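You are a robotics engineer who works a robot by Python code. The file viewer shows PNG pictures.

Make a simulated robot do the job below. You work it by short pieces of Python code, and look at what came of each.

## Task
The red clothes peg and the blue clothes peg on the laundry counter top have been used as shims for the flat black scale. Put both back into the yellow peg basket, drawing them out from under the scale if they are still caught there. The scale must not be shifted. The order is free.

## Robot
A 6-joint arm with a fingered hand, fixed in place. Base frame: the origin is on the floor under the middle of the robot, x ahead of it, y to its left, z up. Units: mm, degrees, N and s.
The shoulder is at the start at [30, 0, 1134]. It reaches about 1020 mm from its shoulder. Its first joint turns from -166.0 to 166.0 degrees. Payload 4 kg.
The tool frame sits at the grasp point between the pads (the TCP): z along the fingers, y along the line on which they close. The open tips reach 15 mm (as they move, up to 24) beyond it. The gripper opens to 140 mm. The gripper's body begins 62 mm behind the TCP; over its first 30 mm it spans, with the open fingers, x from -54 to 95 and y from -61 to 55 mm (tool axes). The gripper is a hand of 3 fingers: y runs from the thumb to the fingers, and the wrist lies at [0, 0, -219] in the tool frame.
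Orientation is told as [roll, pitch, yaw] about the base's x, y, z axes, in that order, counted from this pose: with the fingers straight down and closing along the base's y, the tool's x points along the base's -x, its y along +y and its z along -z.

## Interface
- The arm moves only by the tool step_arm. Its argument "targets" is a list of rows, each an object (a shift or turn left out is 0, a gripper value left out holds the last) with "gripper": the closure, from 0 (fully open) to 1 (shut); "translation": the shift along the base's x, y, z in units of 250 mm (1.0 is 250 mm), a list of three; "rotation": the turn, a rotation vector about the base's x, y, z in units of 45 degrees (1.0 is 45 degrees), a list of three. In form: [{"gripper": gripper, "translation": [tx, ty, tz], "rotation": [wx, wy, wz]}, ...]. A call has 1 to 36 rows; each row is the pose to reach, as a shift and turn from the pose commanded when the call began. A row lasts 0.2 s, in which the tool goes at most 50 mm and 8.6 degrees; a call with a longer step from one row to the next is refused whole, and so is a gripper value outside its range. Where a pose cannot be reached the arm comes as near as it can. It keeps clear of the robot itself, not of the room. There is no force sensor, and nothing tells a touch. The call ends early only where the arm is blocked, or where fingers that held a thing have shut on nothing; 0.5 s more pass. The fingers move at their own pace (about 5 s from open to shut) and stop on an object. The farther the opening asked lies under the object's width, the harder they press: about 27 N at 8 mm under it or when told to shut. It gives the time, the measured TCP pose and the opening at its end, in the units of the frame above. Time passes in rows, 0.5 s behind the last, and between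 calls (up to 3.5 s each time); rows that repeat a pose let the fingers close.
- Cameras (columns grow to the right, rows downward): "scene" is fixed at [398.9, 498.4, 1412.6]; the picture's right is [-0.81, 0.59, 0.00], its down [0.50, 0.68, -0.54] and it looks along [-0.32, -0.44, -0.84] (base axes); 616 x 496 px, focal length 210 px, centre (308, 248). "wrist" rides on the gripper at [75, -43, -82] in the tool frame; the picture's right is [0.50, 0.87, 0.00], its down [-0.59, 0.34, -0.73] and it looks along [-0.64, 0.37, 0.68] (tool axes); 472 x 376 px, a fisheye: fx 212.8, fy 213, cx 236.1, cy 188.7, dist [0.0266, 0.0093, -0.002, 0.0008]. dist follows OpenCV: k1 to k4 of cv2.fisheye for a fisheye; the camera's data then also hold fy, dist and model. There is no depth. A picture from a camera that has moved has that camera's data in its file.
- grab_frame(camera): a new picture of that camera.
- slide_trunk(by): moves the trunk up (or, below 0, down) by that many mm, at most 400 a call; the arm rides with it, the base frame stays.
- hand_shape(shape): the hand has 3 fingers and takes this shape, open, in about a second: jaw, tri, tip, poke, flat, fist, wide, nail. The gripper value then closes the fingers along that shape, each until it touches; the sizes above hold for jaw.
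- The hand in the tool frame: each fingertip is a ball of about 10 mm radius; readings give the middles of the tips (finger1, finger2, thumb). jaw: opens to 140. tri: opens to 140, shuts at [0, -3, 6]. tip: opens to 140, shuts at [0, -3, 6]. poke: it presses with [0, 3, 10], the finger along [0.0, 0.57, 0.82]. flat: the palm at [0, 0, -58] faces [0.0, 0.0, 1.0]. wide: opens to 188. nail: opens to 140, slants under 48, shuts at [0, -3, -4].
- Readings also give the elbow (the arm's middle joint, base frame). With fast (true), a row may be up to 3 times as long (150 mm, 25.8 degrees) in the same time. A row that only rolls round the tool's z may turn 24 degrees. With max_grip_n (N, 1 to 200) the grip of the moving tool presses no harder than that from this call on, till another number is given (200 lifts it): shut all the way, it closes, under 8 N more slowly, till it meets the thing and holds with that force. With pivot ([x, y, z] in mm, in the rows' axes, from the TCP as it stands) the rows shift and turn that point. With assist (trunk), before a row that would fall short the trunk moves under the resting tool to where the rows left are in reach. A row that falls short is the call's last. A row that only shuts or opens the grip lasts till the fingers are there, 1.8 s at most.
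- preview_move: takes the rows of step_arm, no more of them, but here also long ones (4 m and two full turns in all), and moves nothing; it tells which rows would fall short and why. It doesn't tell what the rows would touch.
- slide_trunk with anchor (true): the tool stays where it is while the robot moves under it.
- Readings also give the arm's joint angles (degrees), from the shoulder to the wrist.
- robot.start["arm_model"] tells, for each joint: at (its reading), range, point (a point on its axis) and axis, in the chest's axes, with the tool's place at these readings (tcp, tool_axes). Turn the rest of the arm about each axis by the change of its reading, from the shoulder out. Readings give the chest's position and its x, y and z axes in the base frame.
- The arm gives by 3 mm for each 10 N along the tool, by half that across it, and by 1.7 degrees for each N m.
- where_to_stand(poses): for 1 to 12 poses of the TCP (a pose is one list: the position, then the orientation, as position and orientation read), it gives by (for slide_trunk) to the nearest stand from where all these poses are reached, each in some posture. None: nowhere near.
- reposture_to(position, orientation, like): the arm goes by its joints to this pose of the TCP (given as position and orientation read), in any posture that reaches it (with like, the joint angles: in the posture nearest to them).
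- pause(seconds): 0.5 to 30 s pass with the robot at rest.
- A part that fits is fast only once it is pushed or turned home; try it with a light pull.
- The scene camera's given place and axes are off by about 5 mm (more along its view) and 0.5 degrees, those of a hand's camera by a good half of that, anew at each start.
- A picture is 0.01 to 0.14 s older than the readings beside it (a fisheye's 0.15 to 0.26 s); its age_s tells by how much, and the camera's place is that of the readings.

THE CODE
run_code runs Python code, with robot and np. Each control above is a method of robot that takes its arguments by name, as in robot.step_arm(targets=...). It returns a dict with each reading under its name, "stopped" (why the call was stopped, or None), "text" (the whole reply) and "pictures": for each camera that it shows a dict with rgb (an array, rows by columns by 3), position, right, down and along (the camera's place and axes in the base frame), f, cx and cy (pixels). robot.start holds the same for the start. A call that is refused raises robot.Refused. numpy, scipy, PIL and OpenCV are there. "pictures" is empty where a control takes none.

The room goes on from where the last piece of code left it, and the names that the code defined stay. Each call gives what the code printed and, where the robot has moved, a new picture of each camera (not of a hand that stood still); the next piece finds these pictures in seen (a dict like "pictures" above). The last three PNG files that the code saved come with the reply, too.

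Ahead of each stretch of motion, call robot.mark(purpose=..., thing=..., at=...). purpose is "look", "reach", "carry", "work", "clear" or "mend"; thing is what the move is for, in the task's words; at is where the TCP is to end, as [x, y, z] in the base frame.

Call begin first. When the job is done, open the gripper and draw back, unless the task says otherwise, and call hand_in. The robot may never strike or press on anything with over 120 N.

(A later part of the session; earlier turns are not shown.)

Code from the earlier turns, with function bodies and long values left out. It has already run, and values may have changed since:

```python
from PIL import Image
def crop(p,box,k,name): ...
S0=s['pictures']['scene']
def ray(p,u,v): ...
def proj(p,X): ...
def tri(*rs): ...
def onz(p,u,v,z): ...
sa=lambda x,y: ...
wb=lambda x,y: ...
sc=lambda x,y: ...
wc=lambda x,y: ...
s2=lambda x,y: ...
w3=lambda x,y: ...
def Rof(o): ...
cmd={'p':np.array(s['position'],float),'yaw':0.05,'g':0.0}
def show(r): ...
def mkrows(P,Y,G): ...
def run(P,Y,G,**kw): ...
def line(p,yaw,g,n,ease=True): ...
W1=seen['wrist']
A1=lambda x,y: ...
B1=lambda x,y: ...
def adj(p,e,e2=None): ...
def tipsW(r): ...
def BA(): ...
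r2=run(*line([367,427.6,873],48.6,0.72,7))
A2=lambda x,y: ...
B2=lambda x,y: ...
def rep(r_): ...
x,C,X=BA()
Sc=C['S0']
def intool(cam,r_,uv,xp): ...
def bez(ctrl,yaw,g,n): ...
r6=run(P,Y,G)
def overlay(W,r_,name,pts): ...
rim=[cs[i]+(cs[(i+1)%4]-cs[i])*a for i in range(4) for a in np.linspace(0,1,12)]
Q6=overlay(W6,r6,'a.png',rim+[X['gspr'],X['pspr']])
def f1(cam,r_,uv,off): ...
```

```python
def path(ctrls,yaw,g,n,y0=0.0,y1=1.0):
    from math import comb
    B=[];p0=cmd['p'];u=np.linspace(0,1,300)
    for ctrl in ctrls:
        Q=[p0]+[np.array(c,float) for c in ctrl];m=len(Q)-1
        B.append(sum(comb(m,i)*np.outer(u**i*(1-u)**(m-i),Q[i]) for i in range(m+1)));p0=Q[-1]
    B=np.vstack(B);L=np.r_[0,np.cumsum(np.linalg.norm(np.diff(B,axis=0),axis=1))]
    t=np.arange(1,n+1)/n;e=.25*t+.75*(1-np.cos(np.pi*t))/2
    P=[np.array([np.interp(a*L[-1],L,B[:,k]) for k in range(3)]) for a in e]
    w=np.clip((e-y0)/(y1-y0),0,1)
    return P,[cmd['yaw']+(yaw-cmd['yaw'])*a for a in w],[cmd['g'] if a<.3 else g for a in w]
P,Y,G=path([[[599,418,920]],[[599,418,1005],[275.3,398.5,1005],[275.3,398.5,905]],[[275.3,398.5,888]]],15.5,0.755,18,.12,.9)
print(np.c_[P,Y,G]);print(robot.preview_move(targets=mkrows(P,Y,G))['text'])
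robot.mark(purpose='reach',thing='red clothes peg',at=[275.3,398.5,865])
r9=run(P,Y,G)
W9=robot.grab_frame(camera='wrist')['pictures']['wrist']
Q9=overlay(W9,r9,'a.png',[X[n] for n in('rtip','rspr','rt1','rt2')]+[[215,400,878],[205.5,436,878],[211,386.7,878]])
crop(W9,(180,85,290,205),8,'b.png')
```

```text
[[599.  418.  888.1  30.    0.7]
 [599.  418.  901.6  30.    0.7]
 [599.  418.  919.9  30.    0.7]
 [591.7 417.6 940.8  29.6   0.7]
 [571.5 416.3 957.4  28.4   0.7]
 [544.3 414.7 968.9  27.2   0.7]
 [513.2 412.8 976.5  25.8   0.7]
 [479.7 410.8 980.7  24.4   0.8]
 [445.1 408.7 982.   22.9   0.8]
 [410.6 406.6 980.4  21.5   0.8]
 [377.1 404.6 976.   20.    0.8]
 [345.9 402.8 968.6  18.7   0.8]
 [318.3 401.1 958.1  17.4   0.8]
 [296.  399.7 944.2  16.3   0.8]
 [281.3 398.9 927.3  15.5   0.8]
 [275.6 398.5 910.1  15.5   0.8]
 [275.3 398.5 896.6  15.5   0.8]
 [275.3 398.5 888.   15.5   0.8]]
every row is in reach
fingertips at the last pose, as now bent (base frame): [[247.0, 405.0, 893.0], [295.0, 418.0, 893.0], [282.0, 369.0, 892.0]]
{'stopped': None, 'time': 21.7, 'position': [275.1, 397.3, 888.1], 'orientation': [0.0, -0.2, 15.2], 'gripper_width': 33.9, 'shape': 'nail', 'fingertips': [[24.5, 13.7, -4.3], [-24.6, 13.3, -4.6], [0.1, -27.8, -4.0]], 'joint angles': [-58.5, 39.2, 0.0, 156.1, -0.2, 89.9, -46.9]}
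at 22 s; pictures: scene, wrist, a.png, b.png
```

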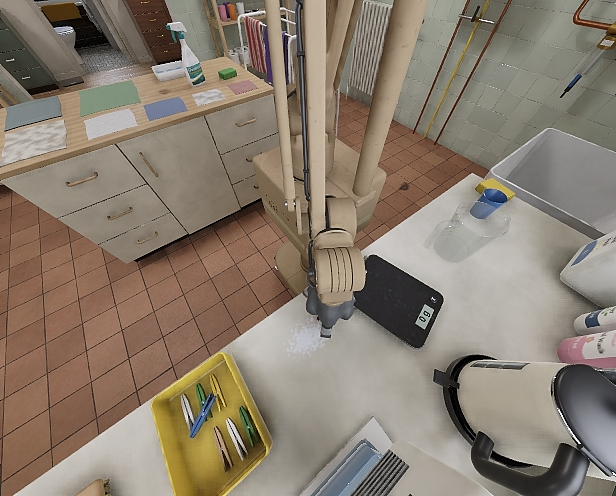

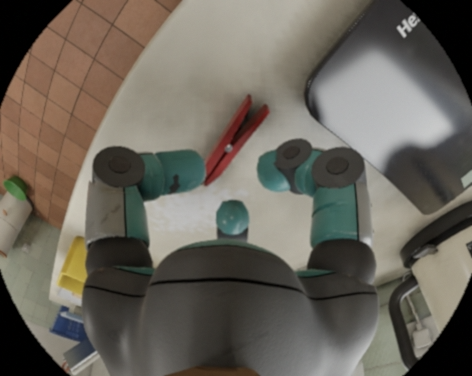

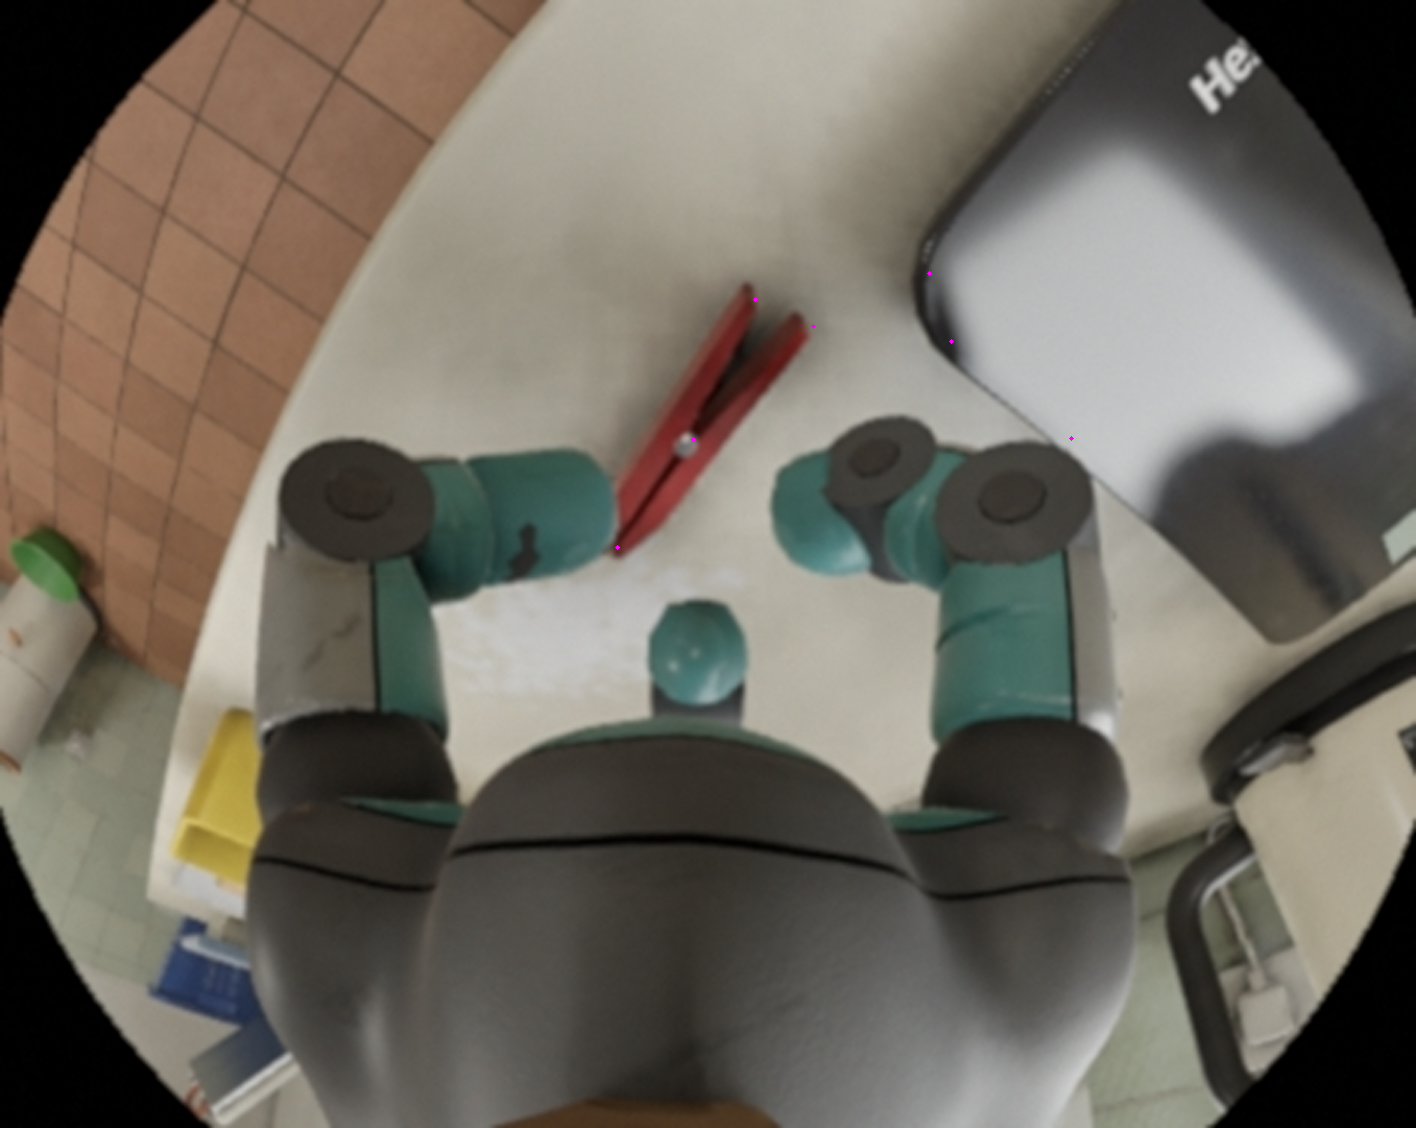

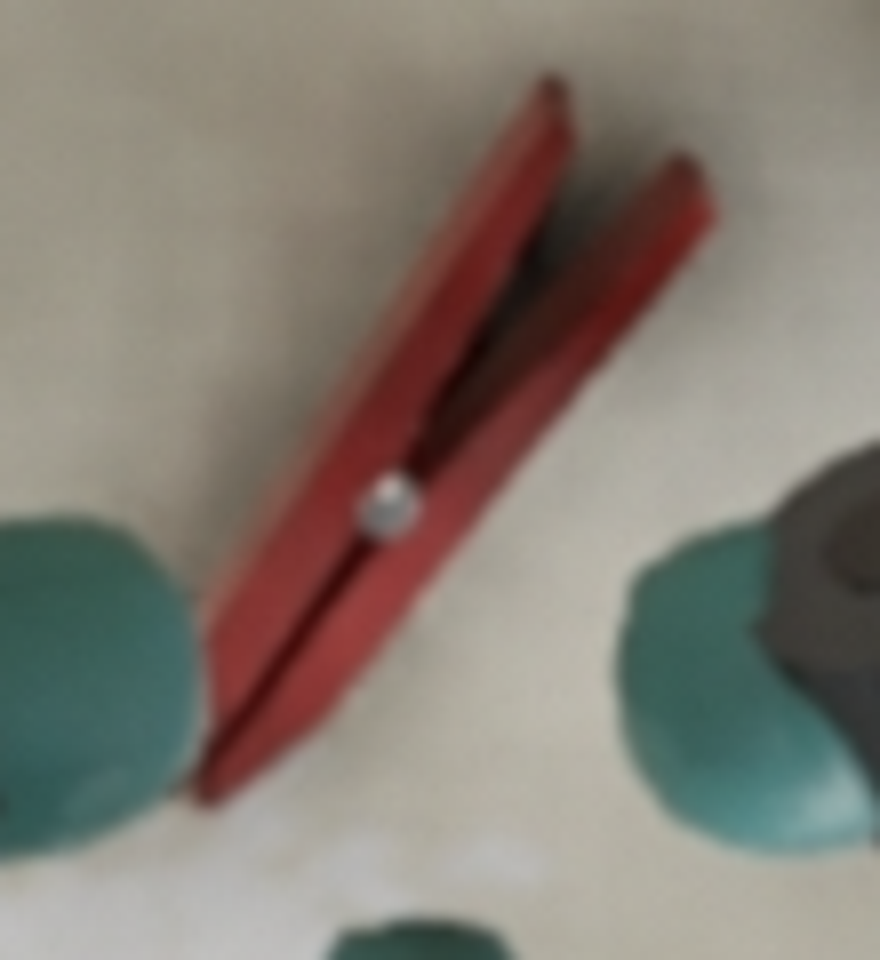

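```python
A9=lambda x_,y_:(180+x_/8-.5,85+y_/8-.5)
print([onz(Q9,*A9(*a),869) for a in[(389,508),(192,795),(565,135),(708,213)]])
r10=run(*line([276.3,398.7,863.3],15.6,0.755,4))
print(r10['position'])
if r10['stopped'] is None and r10['position'][2]<868:
    r11=run([cmd['p']]*2,[cmd['yaw']]*2,[1,1],max_grip_n=5)
crop(robot.grab_frame(camera='wrist')['pictures']['wrist'],(0,0,472,376),3,'a.png')
crop(robot.grab_frame(camera='scene')['pictures']['scene'],(330,245,455,360),8,'b.png')
```

```text
[array([269.8, 389. , 869. ]), array([305.5, 398.7, 869. ]), array([239.1, 375.2, 869. ]), array([235.8, 386.3, 869. ])]
{'stopped': None, 'time': 23.0, 'position': [274.9, 396.3, 867.0], 'orientation': [-0.4, -0.1, 15.2], 'gripper_width': 34.1, 'shape': 'nail', 'fingertips': [[24.5, 13.7, -4.3], [-24.6, 13.3, -4.6], [0.3, -26.9, -5.1]], 'joint angles': [-58.4, 43.0, 0.0, 159.3, -0.4, 90.2, -46.9]}
[274.9, 396.3, 867.0]
{'stopped': None, 'time': 24.3, 'position': [274.7, 397.5, 865.5], 'orientation': [-0.1, 0.0, 15.5], 'gripper_width': 21.2, 'shape': 'nail', 'fingertips': [[15.6, 8.6, -4.3], [-17.3, 9.7, -4.8], [0.2, -20.6, -6.4]], 'joint angles': [-58.4, 43.1, 0.0, 159.3, -0.2, 90.0, -47.0]}
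at 24 s; pictures: scene, wrist, a.png, b.png
```

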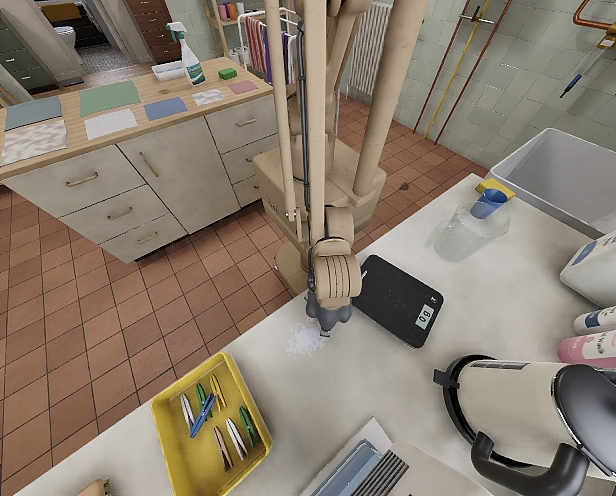

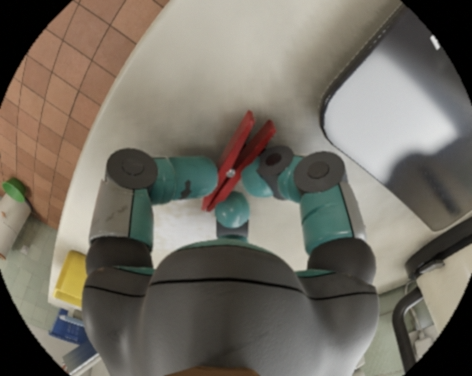

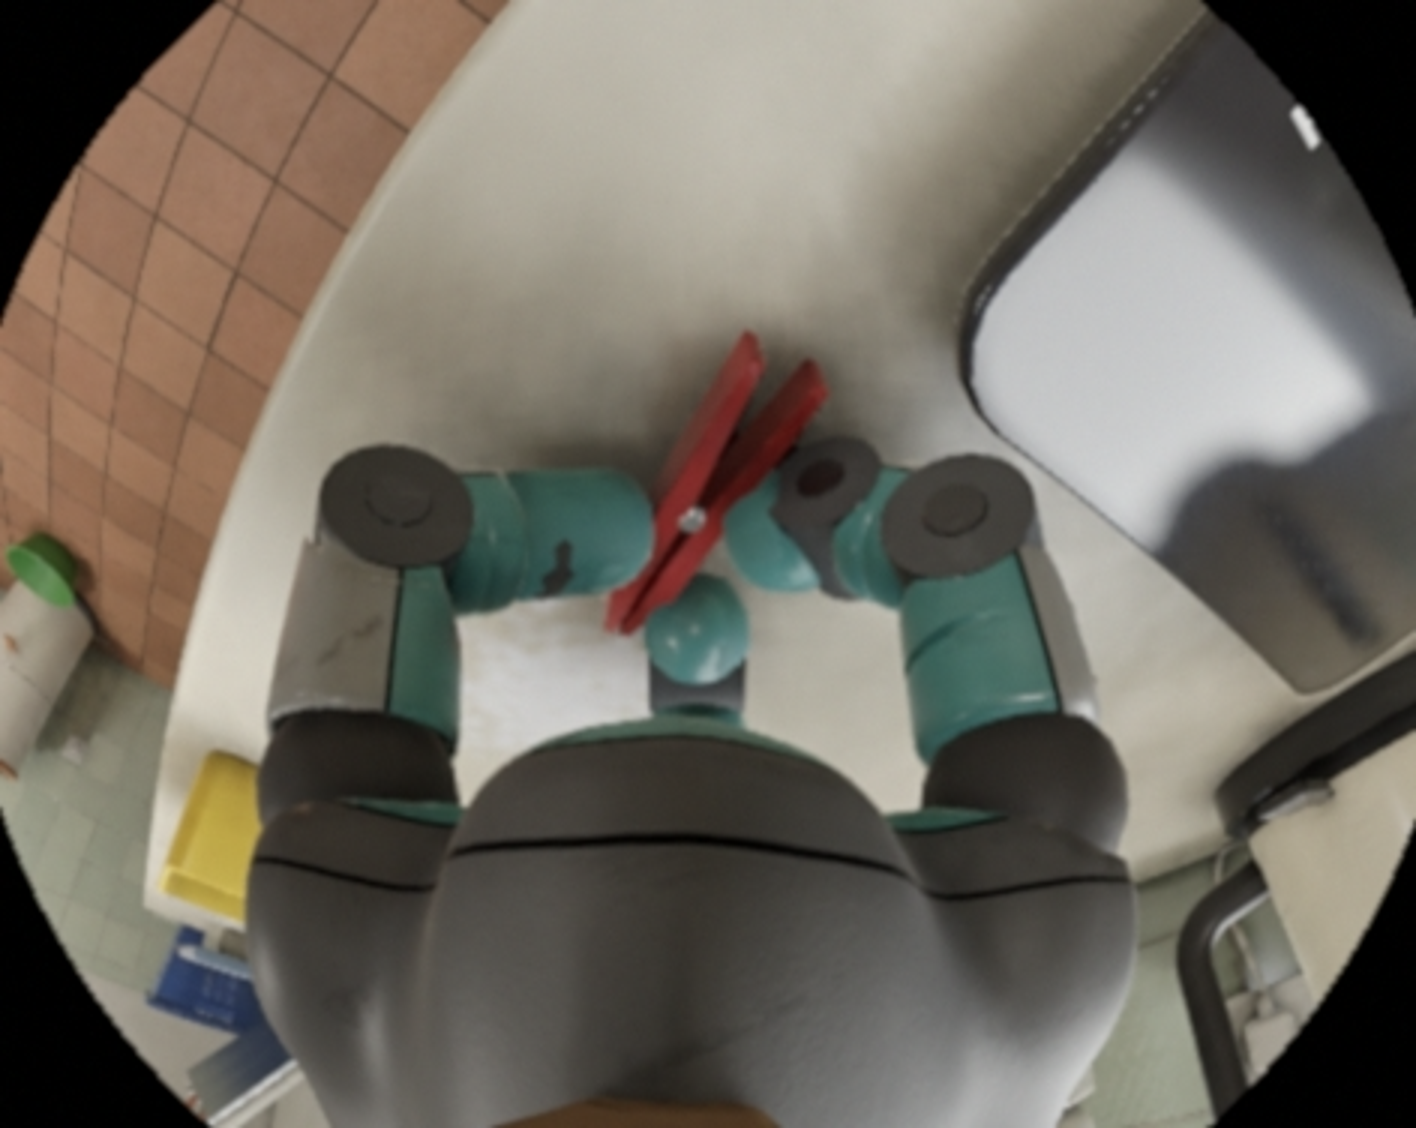

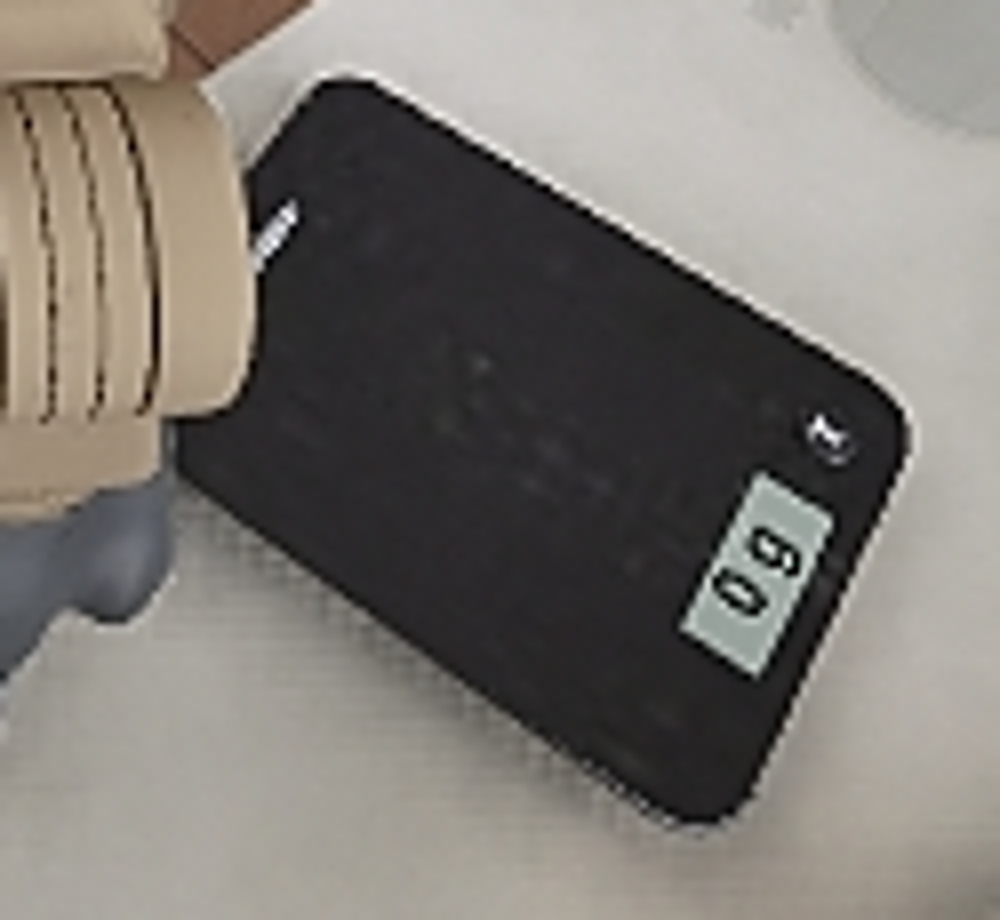

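```python
robot.mark(purpose='carry',thing='red clothes peg',at=[576.5,455,879.5])
r12=run(*line([276.3,398.7,895.3],15.6,1,4,ease=False))
def red(p):
    a=p['rgb'][150:210,205:255].astype(int);return int(((a[...,0]>a[...,1]+45)&(a[...,0]>a[...,2]+45)).sum())
Wl=robot.grab_frame(camera='wrist')['pictures']['wrist']
print(red(seen['wrist']),red(Wl))
if r12['gripper_width']>14 and red(Wl)>.8*red(seen['wrist']):
    P,Y,G=path([[[280,399,990],[565,453,995],[576.5,455,930]]],-30,1,15,.05,.95)
    print(np.c_[P,Y])
    r13=run(P,Y,G)
    W13=robot.grab_frame(camera='wrist')['pictures']['wrist']
    Q13=overlay(W13,r13,'a.png',rim+[np.array([536.6,471,872])+np.array([62.4,-36,0])*a for a in np.linspace(0,1,6)])
```

```text
{'stopped': None, 'time': 25.6, 'position': [273.9, 398.6, 895.6], 'orientation': [-0.2, -0.1, 15.4], 'gripper_width': 21.0, 'shape': 'nail', 'fingertips': [[15.6, 8.6, -4.3], [-17.3, 9.7, -4.8], [0.0, -20.7, -5.1]], 'joint angles': [-58.5, 38.2, 0.0, 155.0, -0.2, 90.0, -46.8]}
958 891
[[277.5 398.9 904.   15.6]
 [282.8 399.8 917.2  14.8]
 [295.3 402.1 932.1  12. ]
 [315.  405.8 945.7   8.5]
 [340.5 410.6 956.8   4.4]
 [369.9 416.1 965.   -0.1]
 [401.7 422.1 970.5  -4.8]
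 [434.4 428.3 973.1  -9.6]
 [466.7 434.4 973.1 -14.3]
 [497.1 440.1 970.6 -18.8]
 [524.3 445.2 965.6 -22.9]
 [547.1 449.5 958.1 -26.4]
 [563.9 452.7 948.6 -29.2]
 [573.5 454.4 938.1 -30. ]
 [576.5 455.  930.  -30. ]]
{'stopped': None, 'time': 29.1, 'position': [577.7, 454.2, 929.3], 'orientation': [0.1, 0.2, -30.2], 'gripper_width': 20.9, 'shape': 'nail', 'fingertips': [[15.6, 8.6, -4.3], [-16.8, 10.1, -4.0], [0.0, -20.7, -5.1]], 'joint angles': [-39.6, 60.4, 0.0, 119.2, 0.2, 89.9, -20.2]}
at 29 s; pictures: scene, wrist, a.png
```

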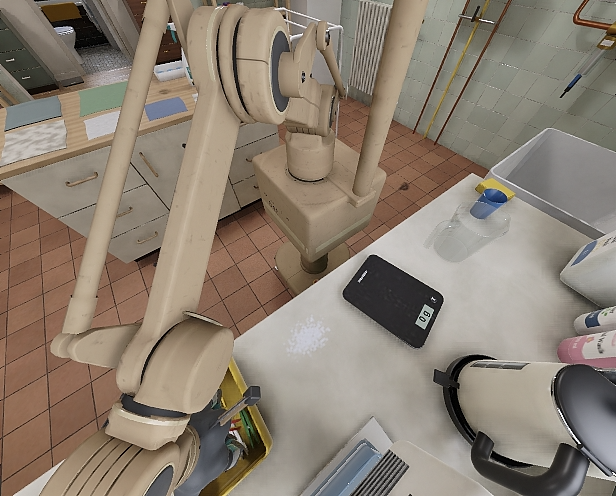

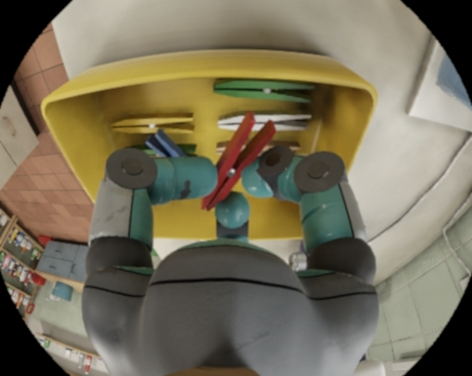

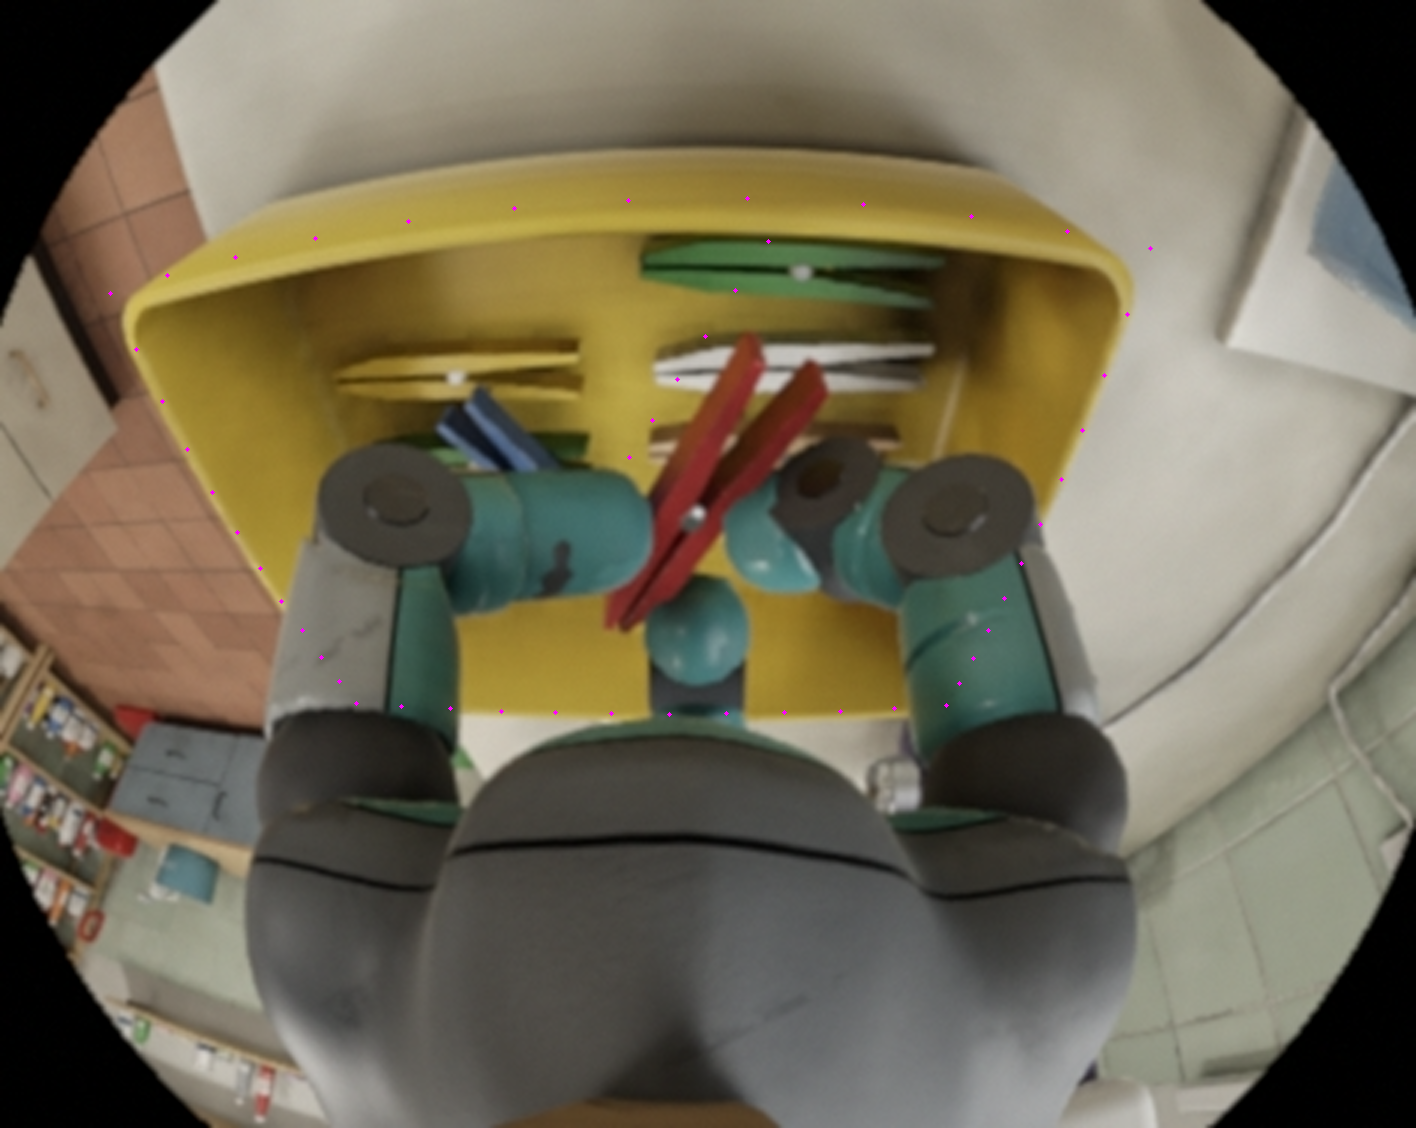

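```python
robot.mark(purpose='carry',thing='red clothes peg',at=[578,456,879.3])
r14=run(*line([578,456,879.3],-30,1,6))
robot.mark(purpose='clear',thing='red clothes peg',at=[578,456,879.3])
r15=run([cmd['p']],[-30],[0.74])
crop(robot.grab_frame(camera='wrist')['pictures']['wrist'],(0,0,472,376),3,'a.png')
```

```text
{'stopped': None, 'time': 30.8, 'position': [577.4, 455.8, 879.2], 'orientation': [0.1, 0.2, -30.2], 'gripper_width': 21.0, 'shape': 'nail', 'fingertips': [[15.6, 8.6, -4.3], [-17.3, 10.3, -4.2], [0.2, -20.2, -6.2]], 'joint angles': [-39.7, 65.6, 0.0, 123.4, 0.2, 89.9, -20.2]}
{'stopped': None, 'time': 32.5, 'position': [578.2, 456.1, 878.7], 'orientation': [0.2, 0.1, -30.2], 'gripper_width': 36.4, 'shape': 'nail', 'fingertips': [[24.4, 14.1, -4.7], [-25.1, 13.9, -3.5], [-0.2, -28.2, -5.1]], 'joint angles': [-39.7, 65.7, 0.0, 123.4, 0.2, 89.9, -20.2]}
at 33 s; pictures: scene, wrist, a.png
```

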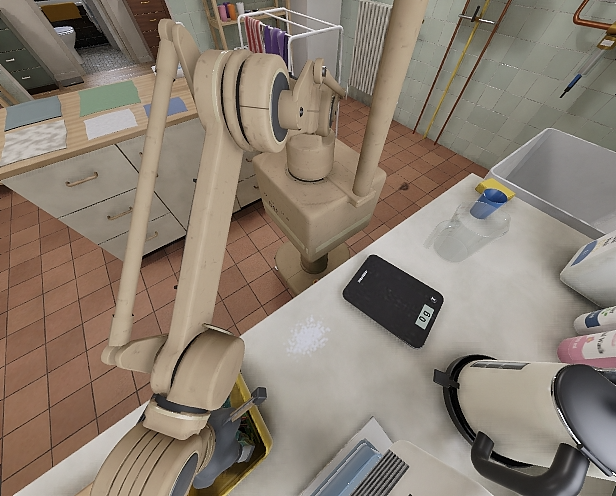

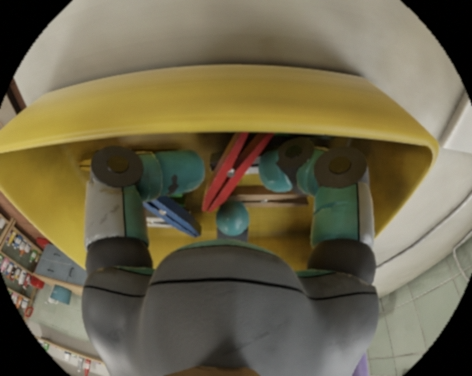

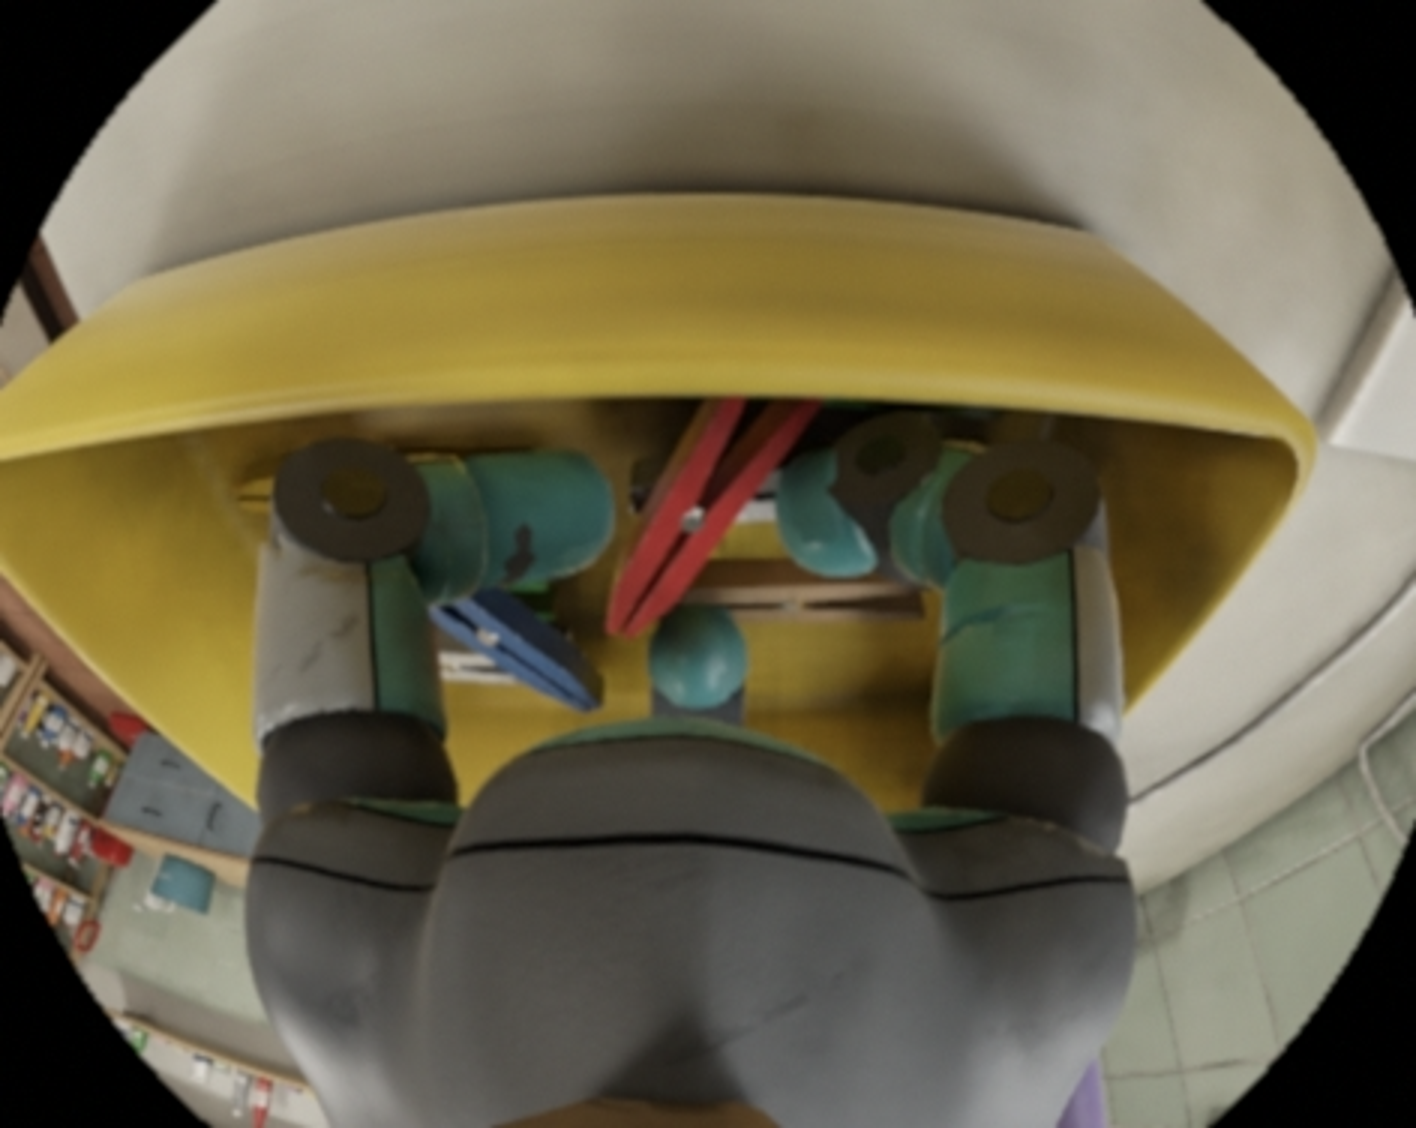

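```python
P,Y,G=path([[[578,456,935]],[[578,456,1010],[530,380,1040],[480,310,1045]]],-30,0.74,20)
k=[i for i,p in enumerate(P) if p[2]>945][0]
G=[0.74 if i<k else 0.74*(1-(i-k+1)/(len(P)-k)) for i in range(len(P))]
print(robot.preview_move(targets=mkrows(P,Y,G))['text'])
robot.mark(purpose='clear',thing='yellow peg basket',at=[480,310,1045])
r16=run(P,Y,G,max_grip_n=200)
SF=robot.grab_frame(camera='scene')['pictures']['scene']
crop(SF,(130,330,300,496),6,'a.png')
d=np.abs(SF['rgb'].astype(int)-S0['rgb']).max(2)
Image.fromarray(np.clip(d*3,0,255).astype('uint8')).resize((1232,992)).save('b.png')
```

```text
every row is in reach
fingertips at the last pose, as now bent (base frame): [[465.0, 334.0, 1050.0], [507.0, 309.0, 1050.0], [465.0, 285.0, 1050.0]]
{'stopped': None, 'time': 37.1, 'position': [480.9, 309.8, 1045.6], 'orientation': [0.1, 0.2, -30.2], 'gripper_width': 100.7, 'shape': 'nail', 'fingertips': [[52.4, 29.8, 6.0], [-52.1, 30.3, 5.3], [0.2, -59.2, 6.5]], 'joint angles': [-34.5, 27.6, 0.0, 124.7, 0.2, 89.9, -25.4]}
at 37 s; pictures: scene, wrist, a.png, b.png
```

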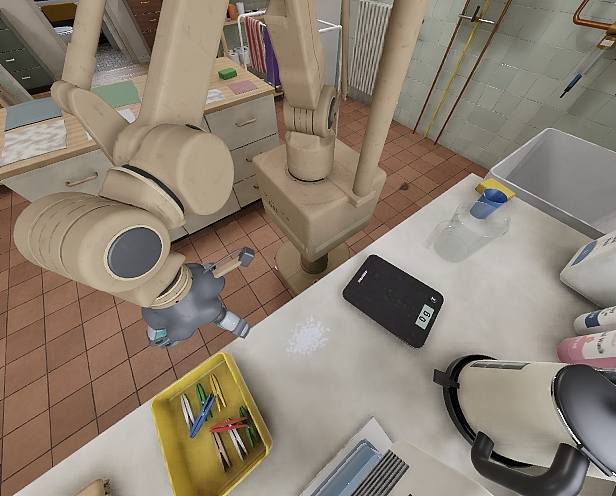

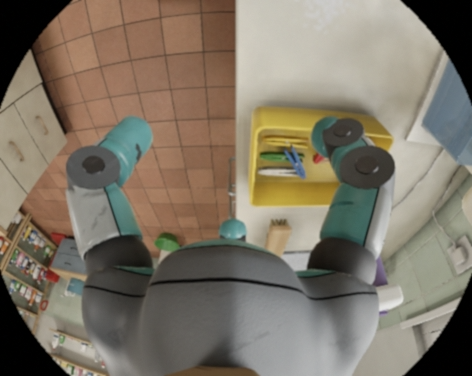

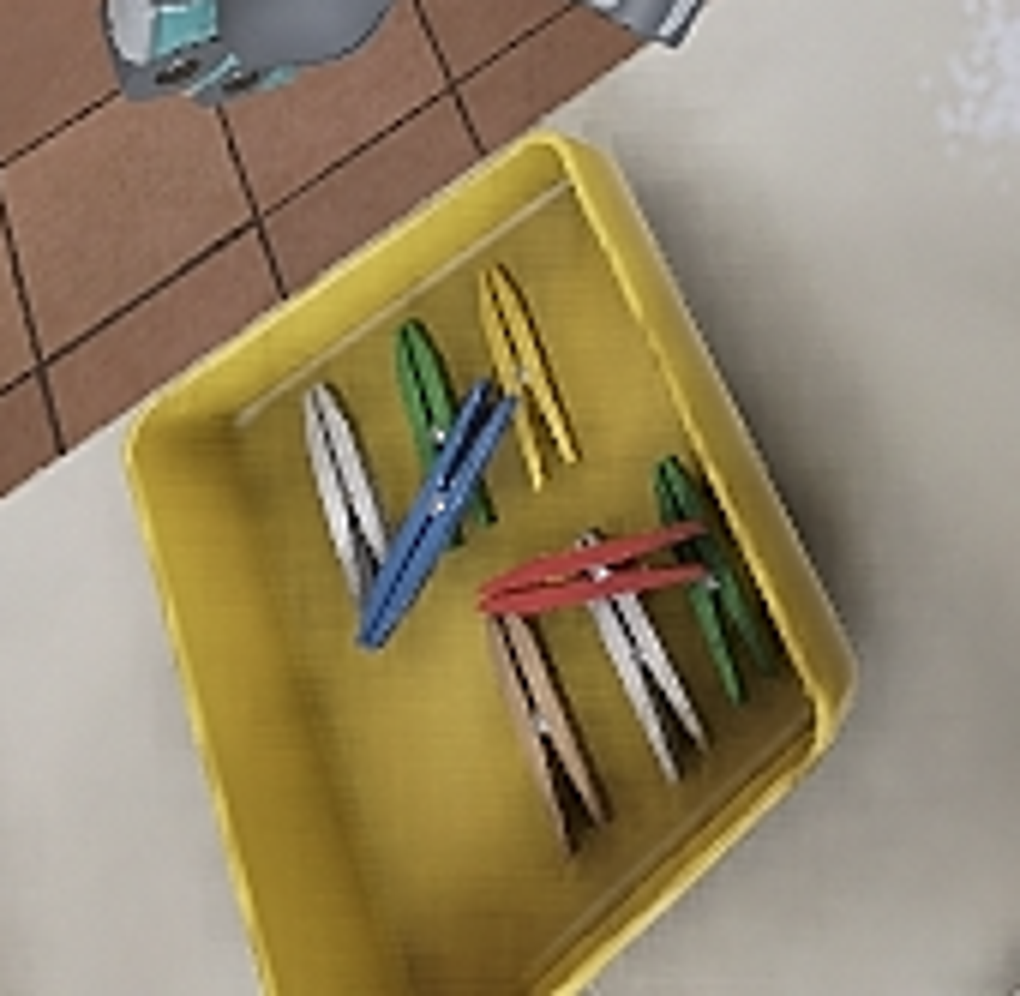

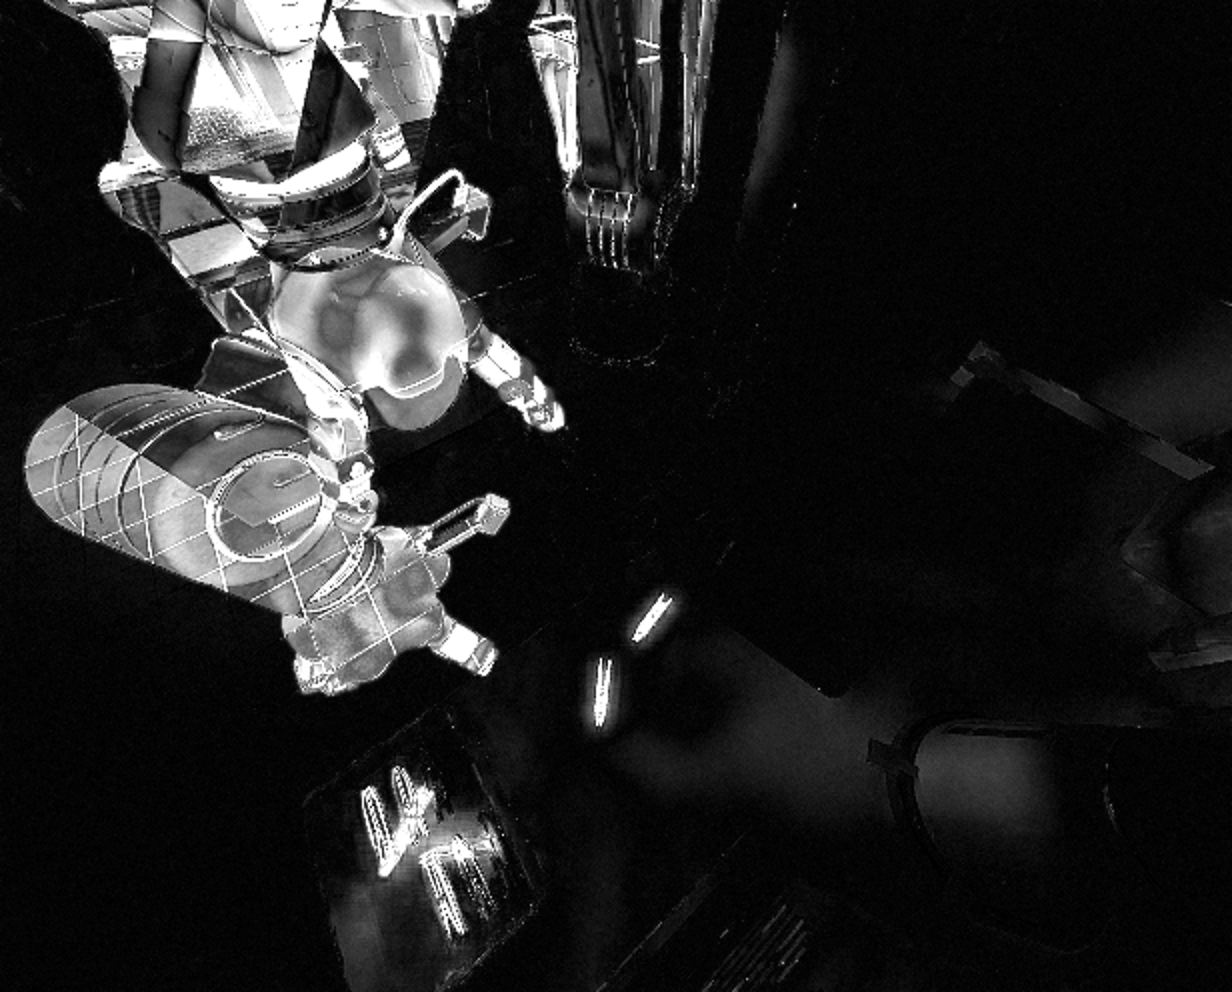

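Request:
hand_in()

```text
Handed in.
```

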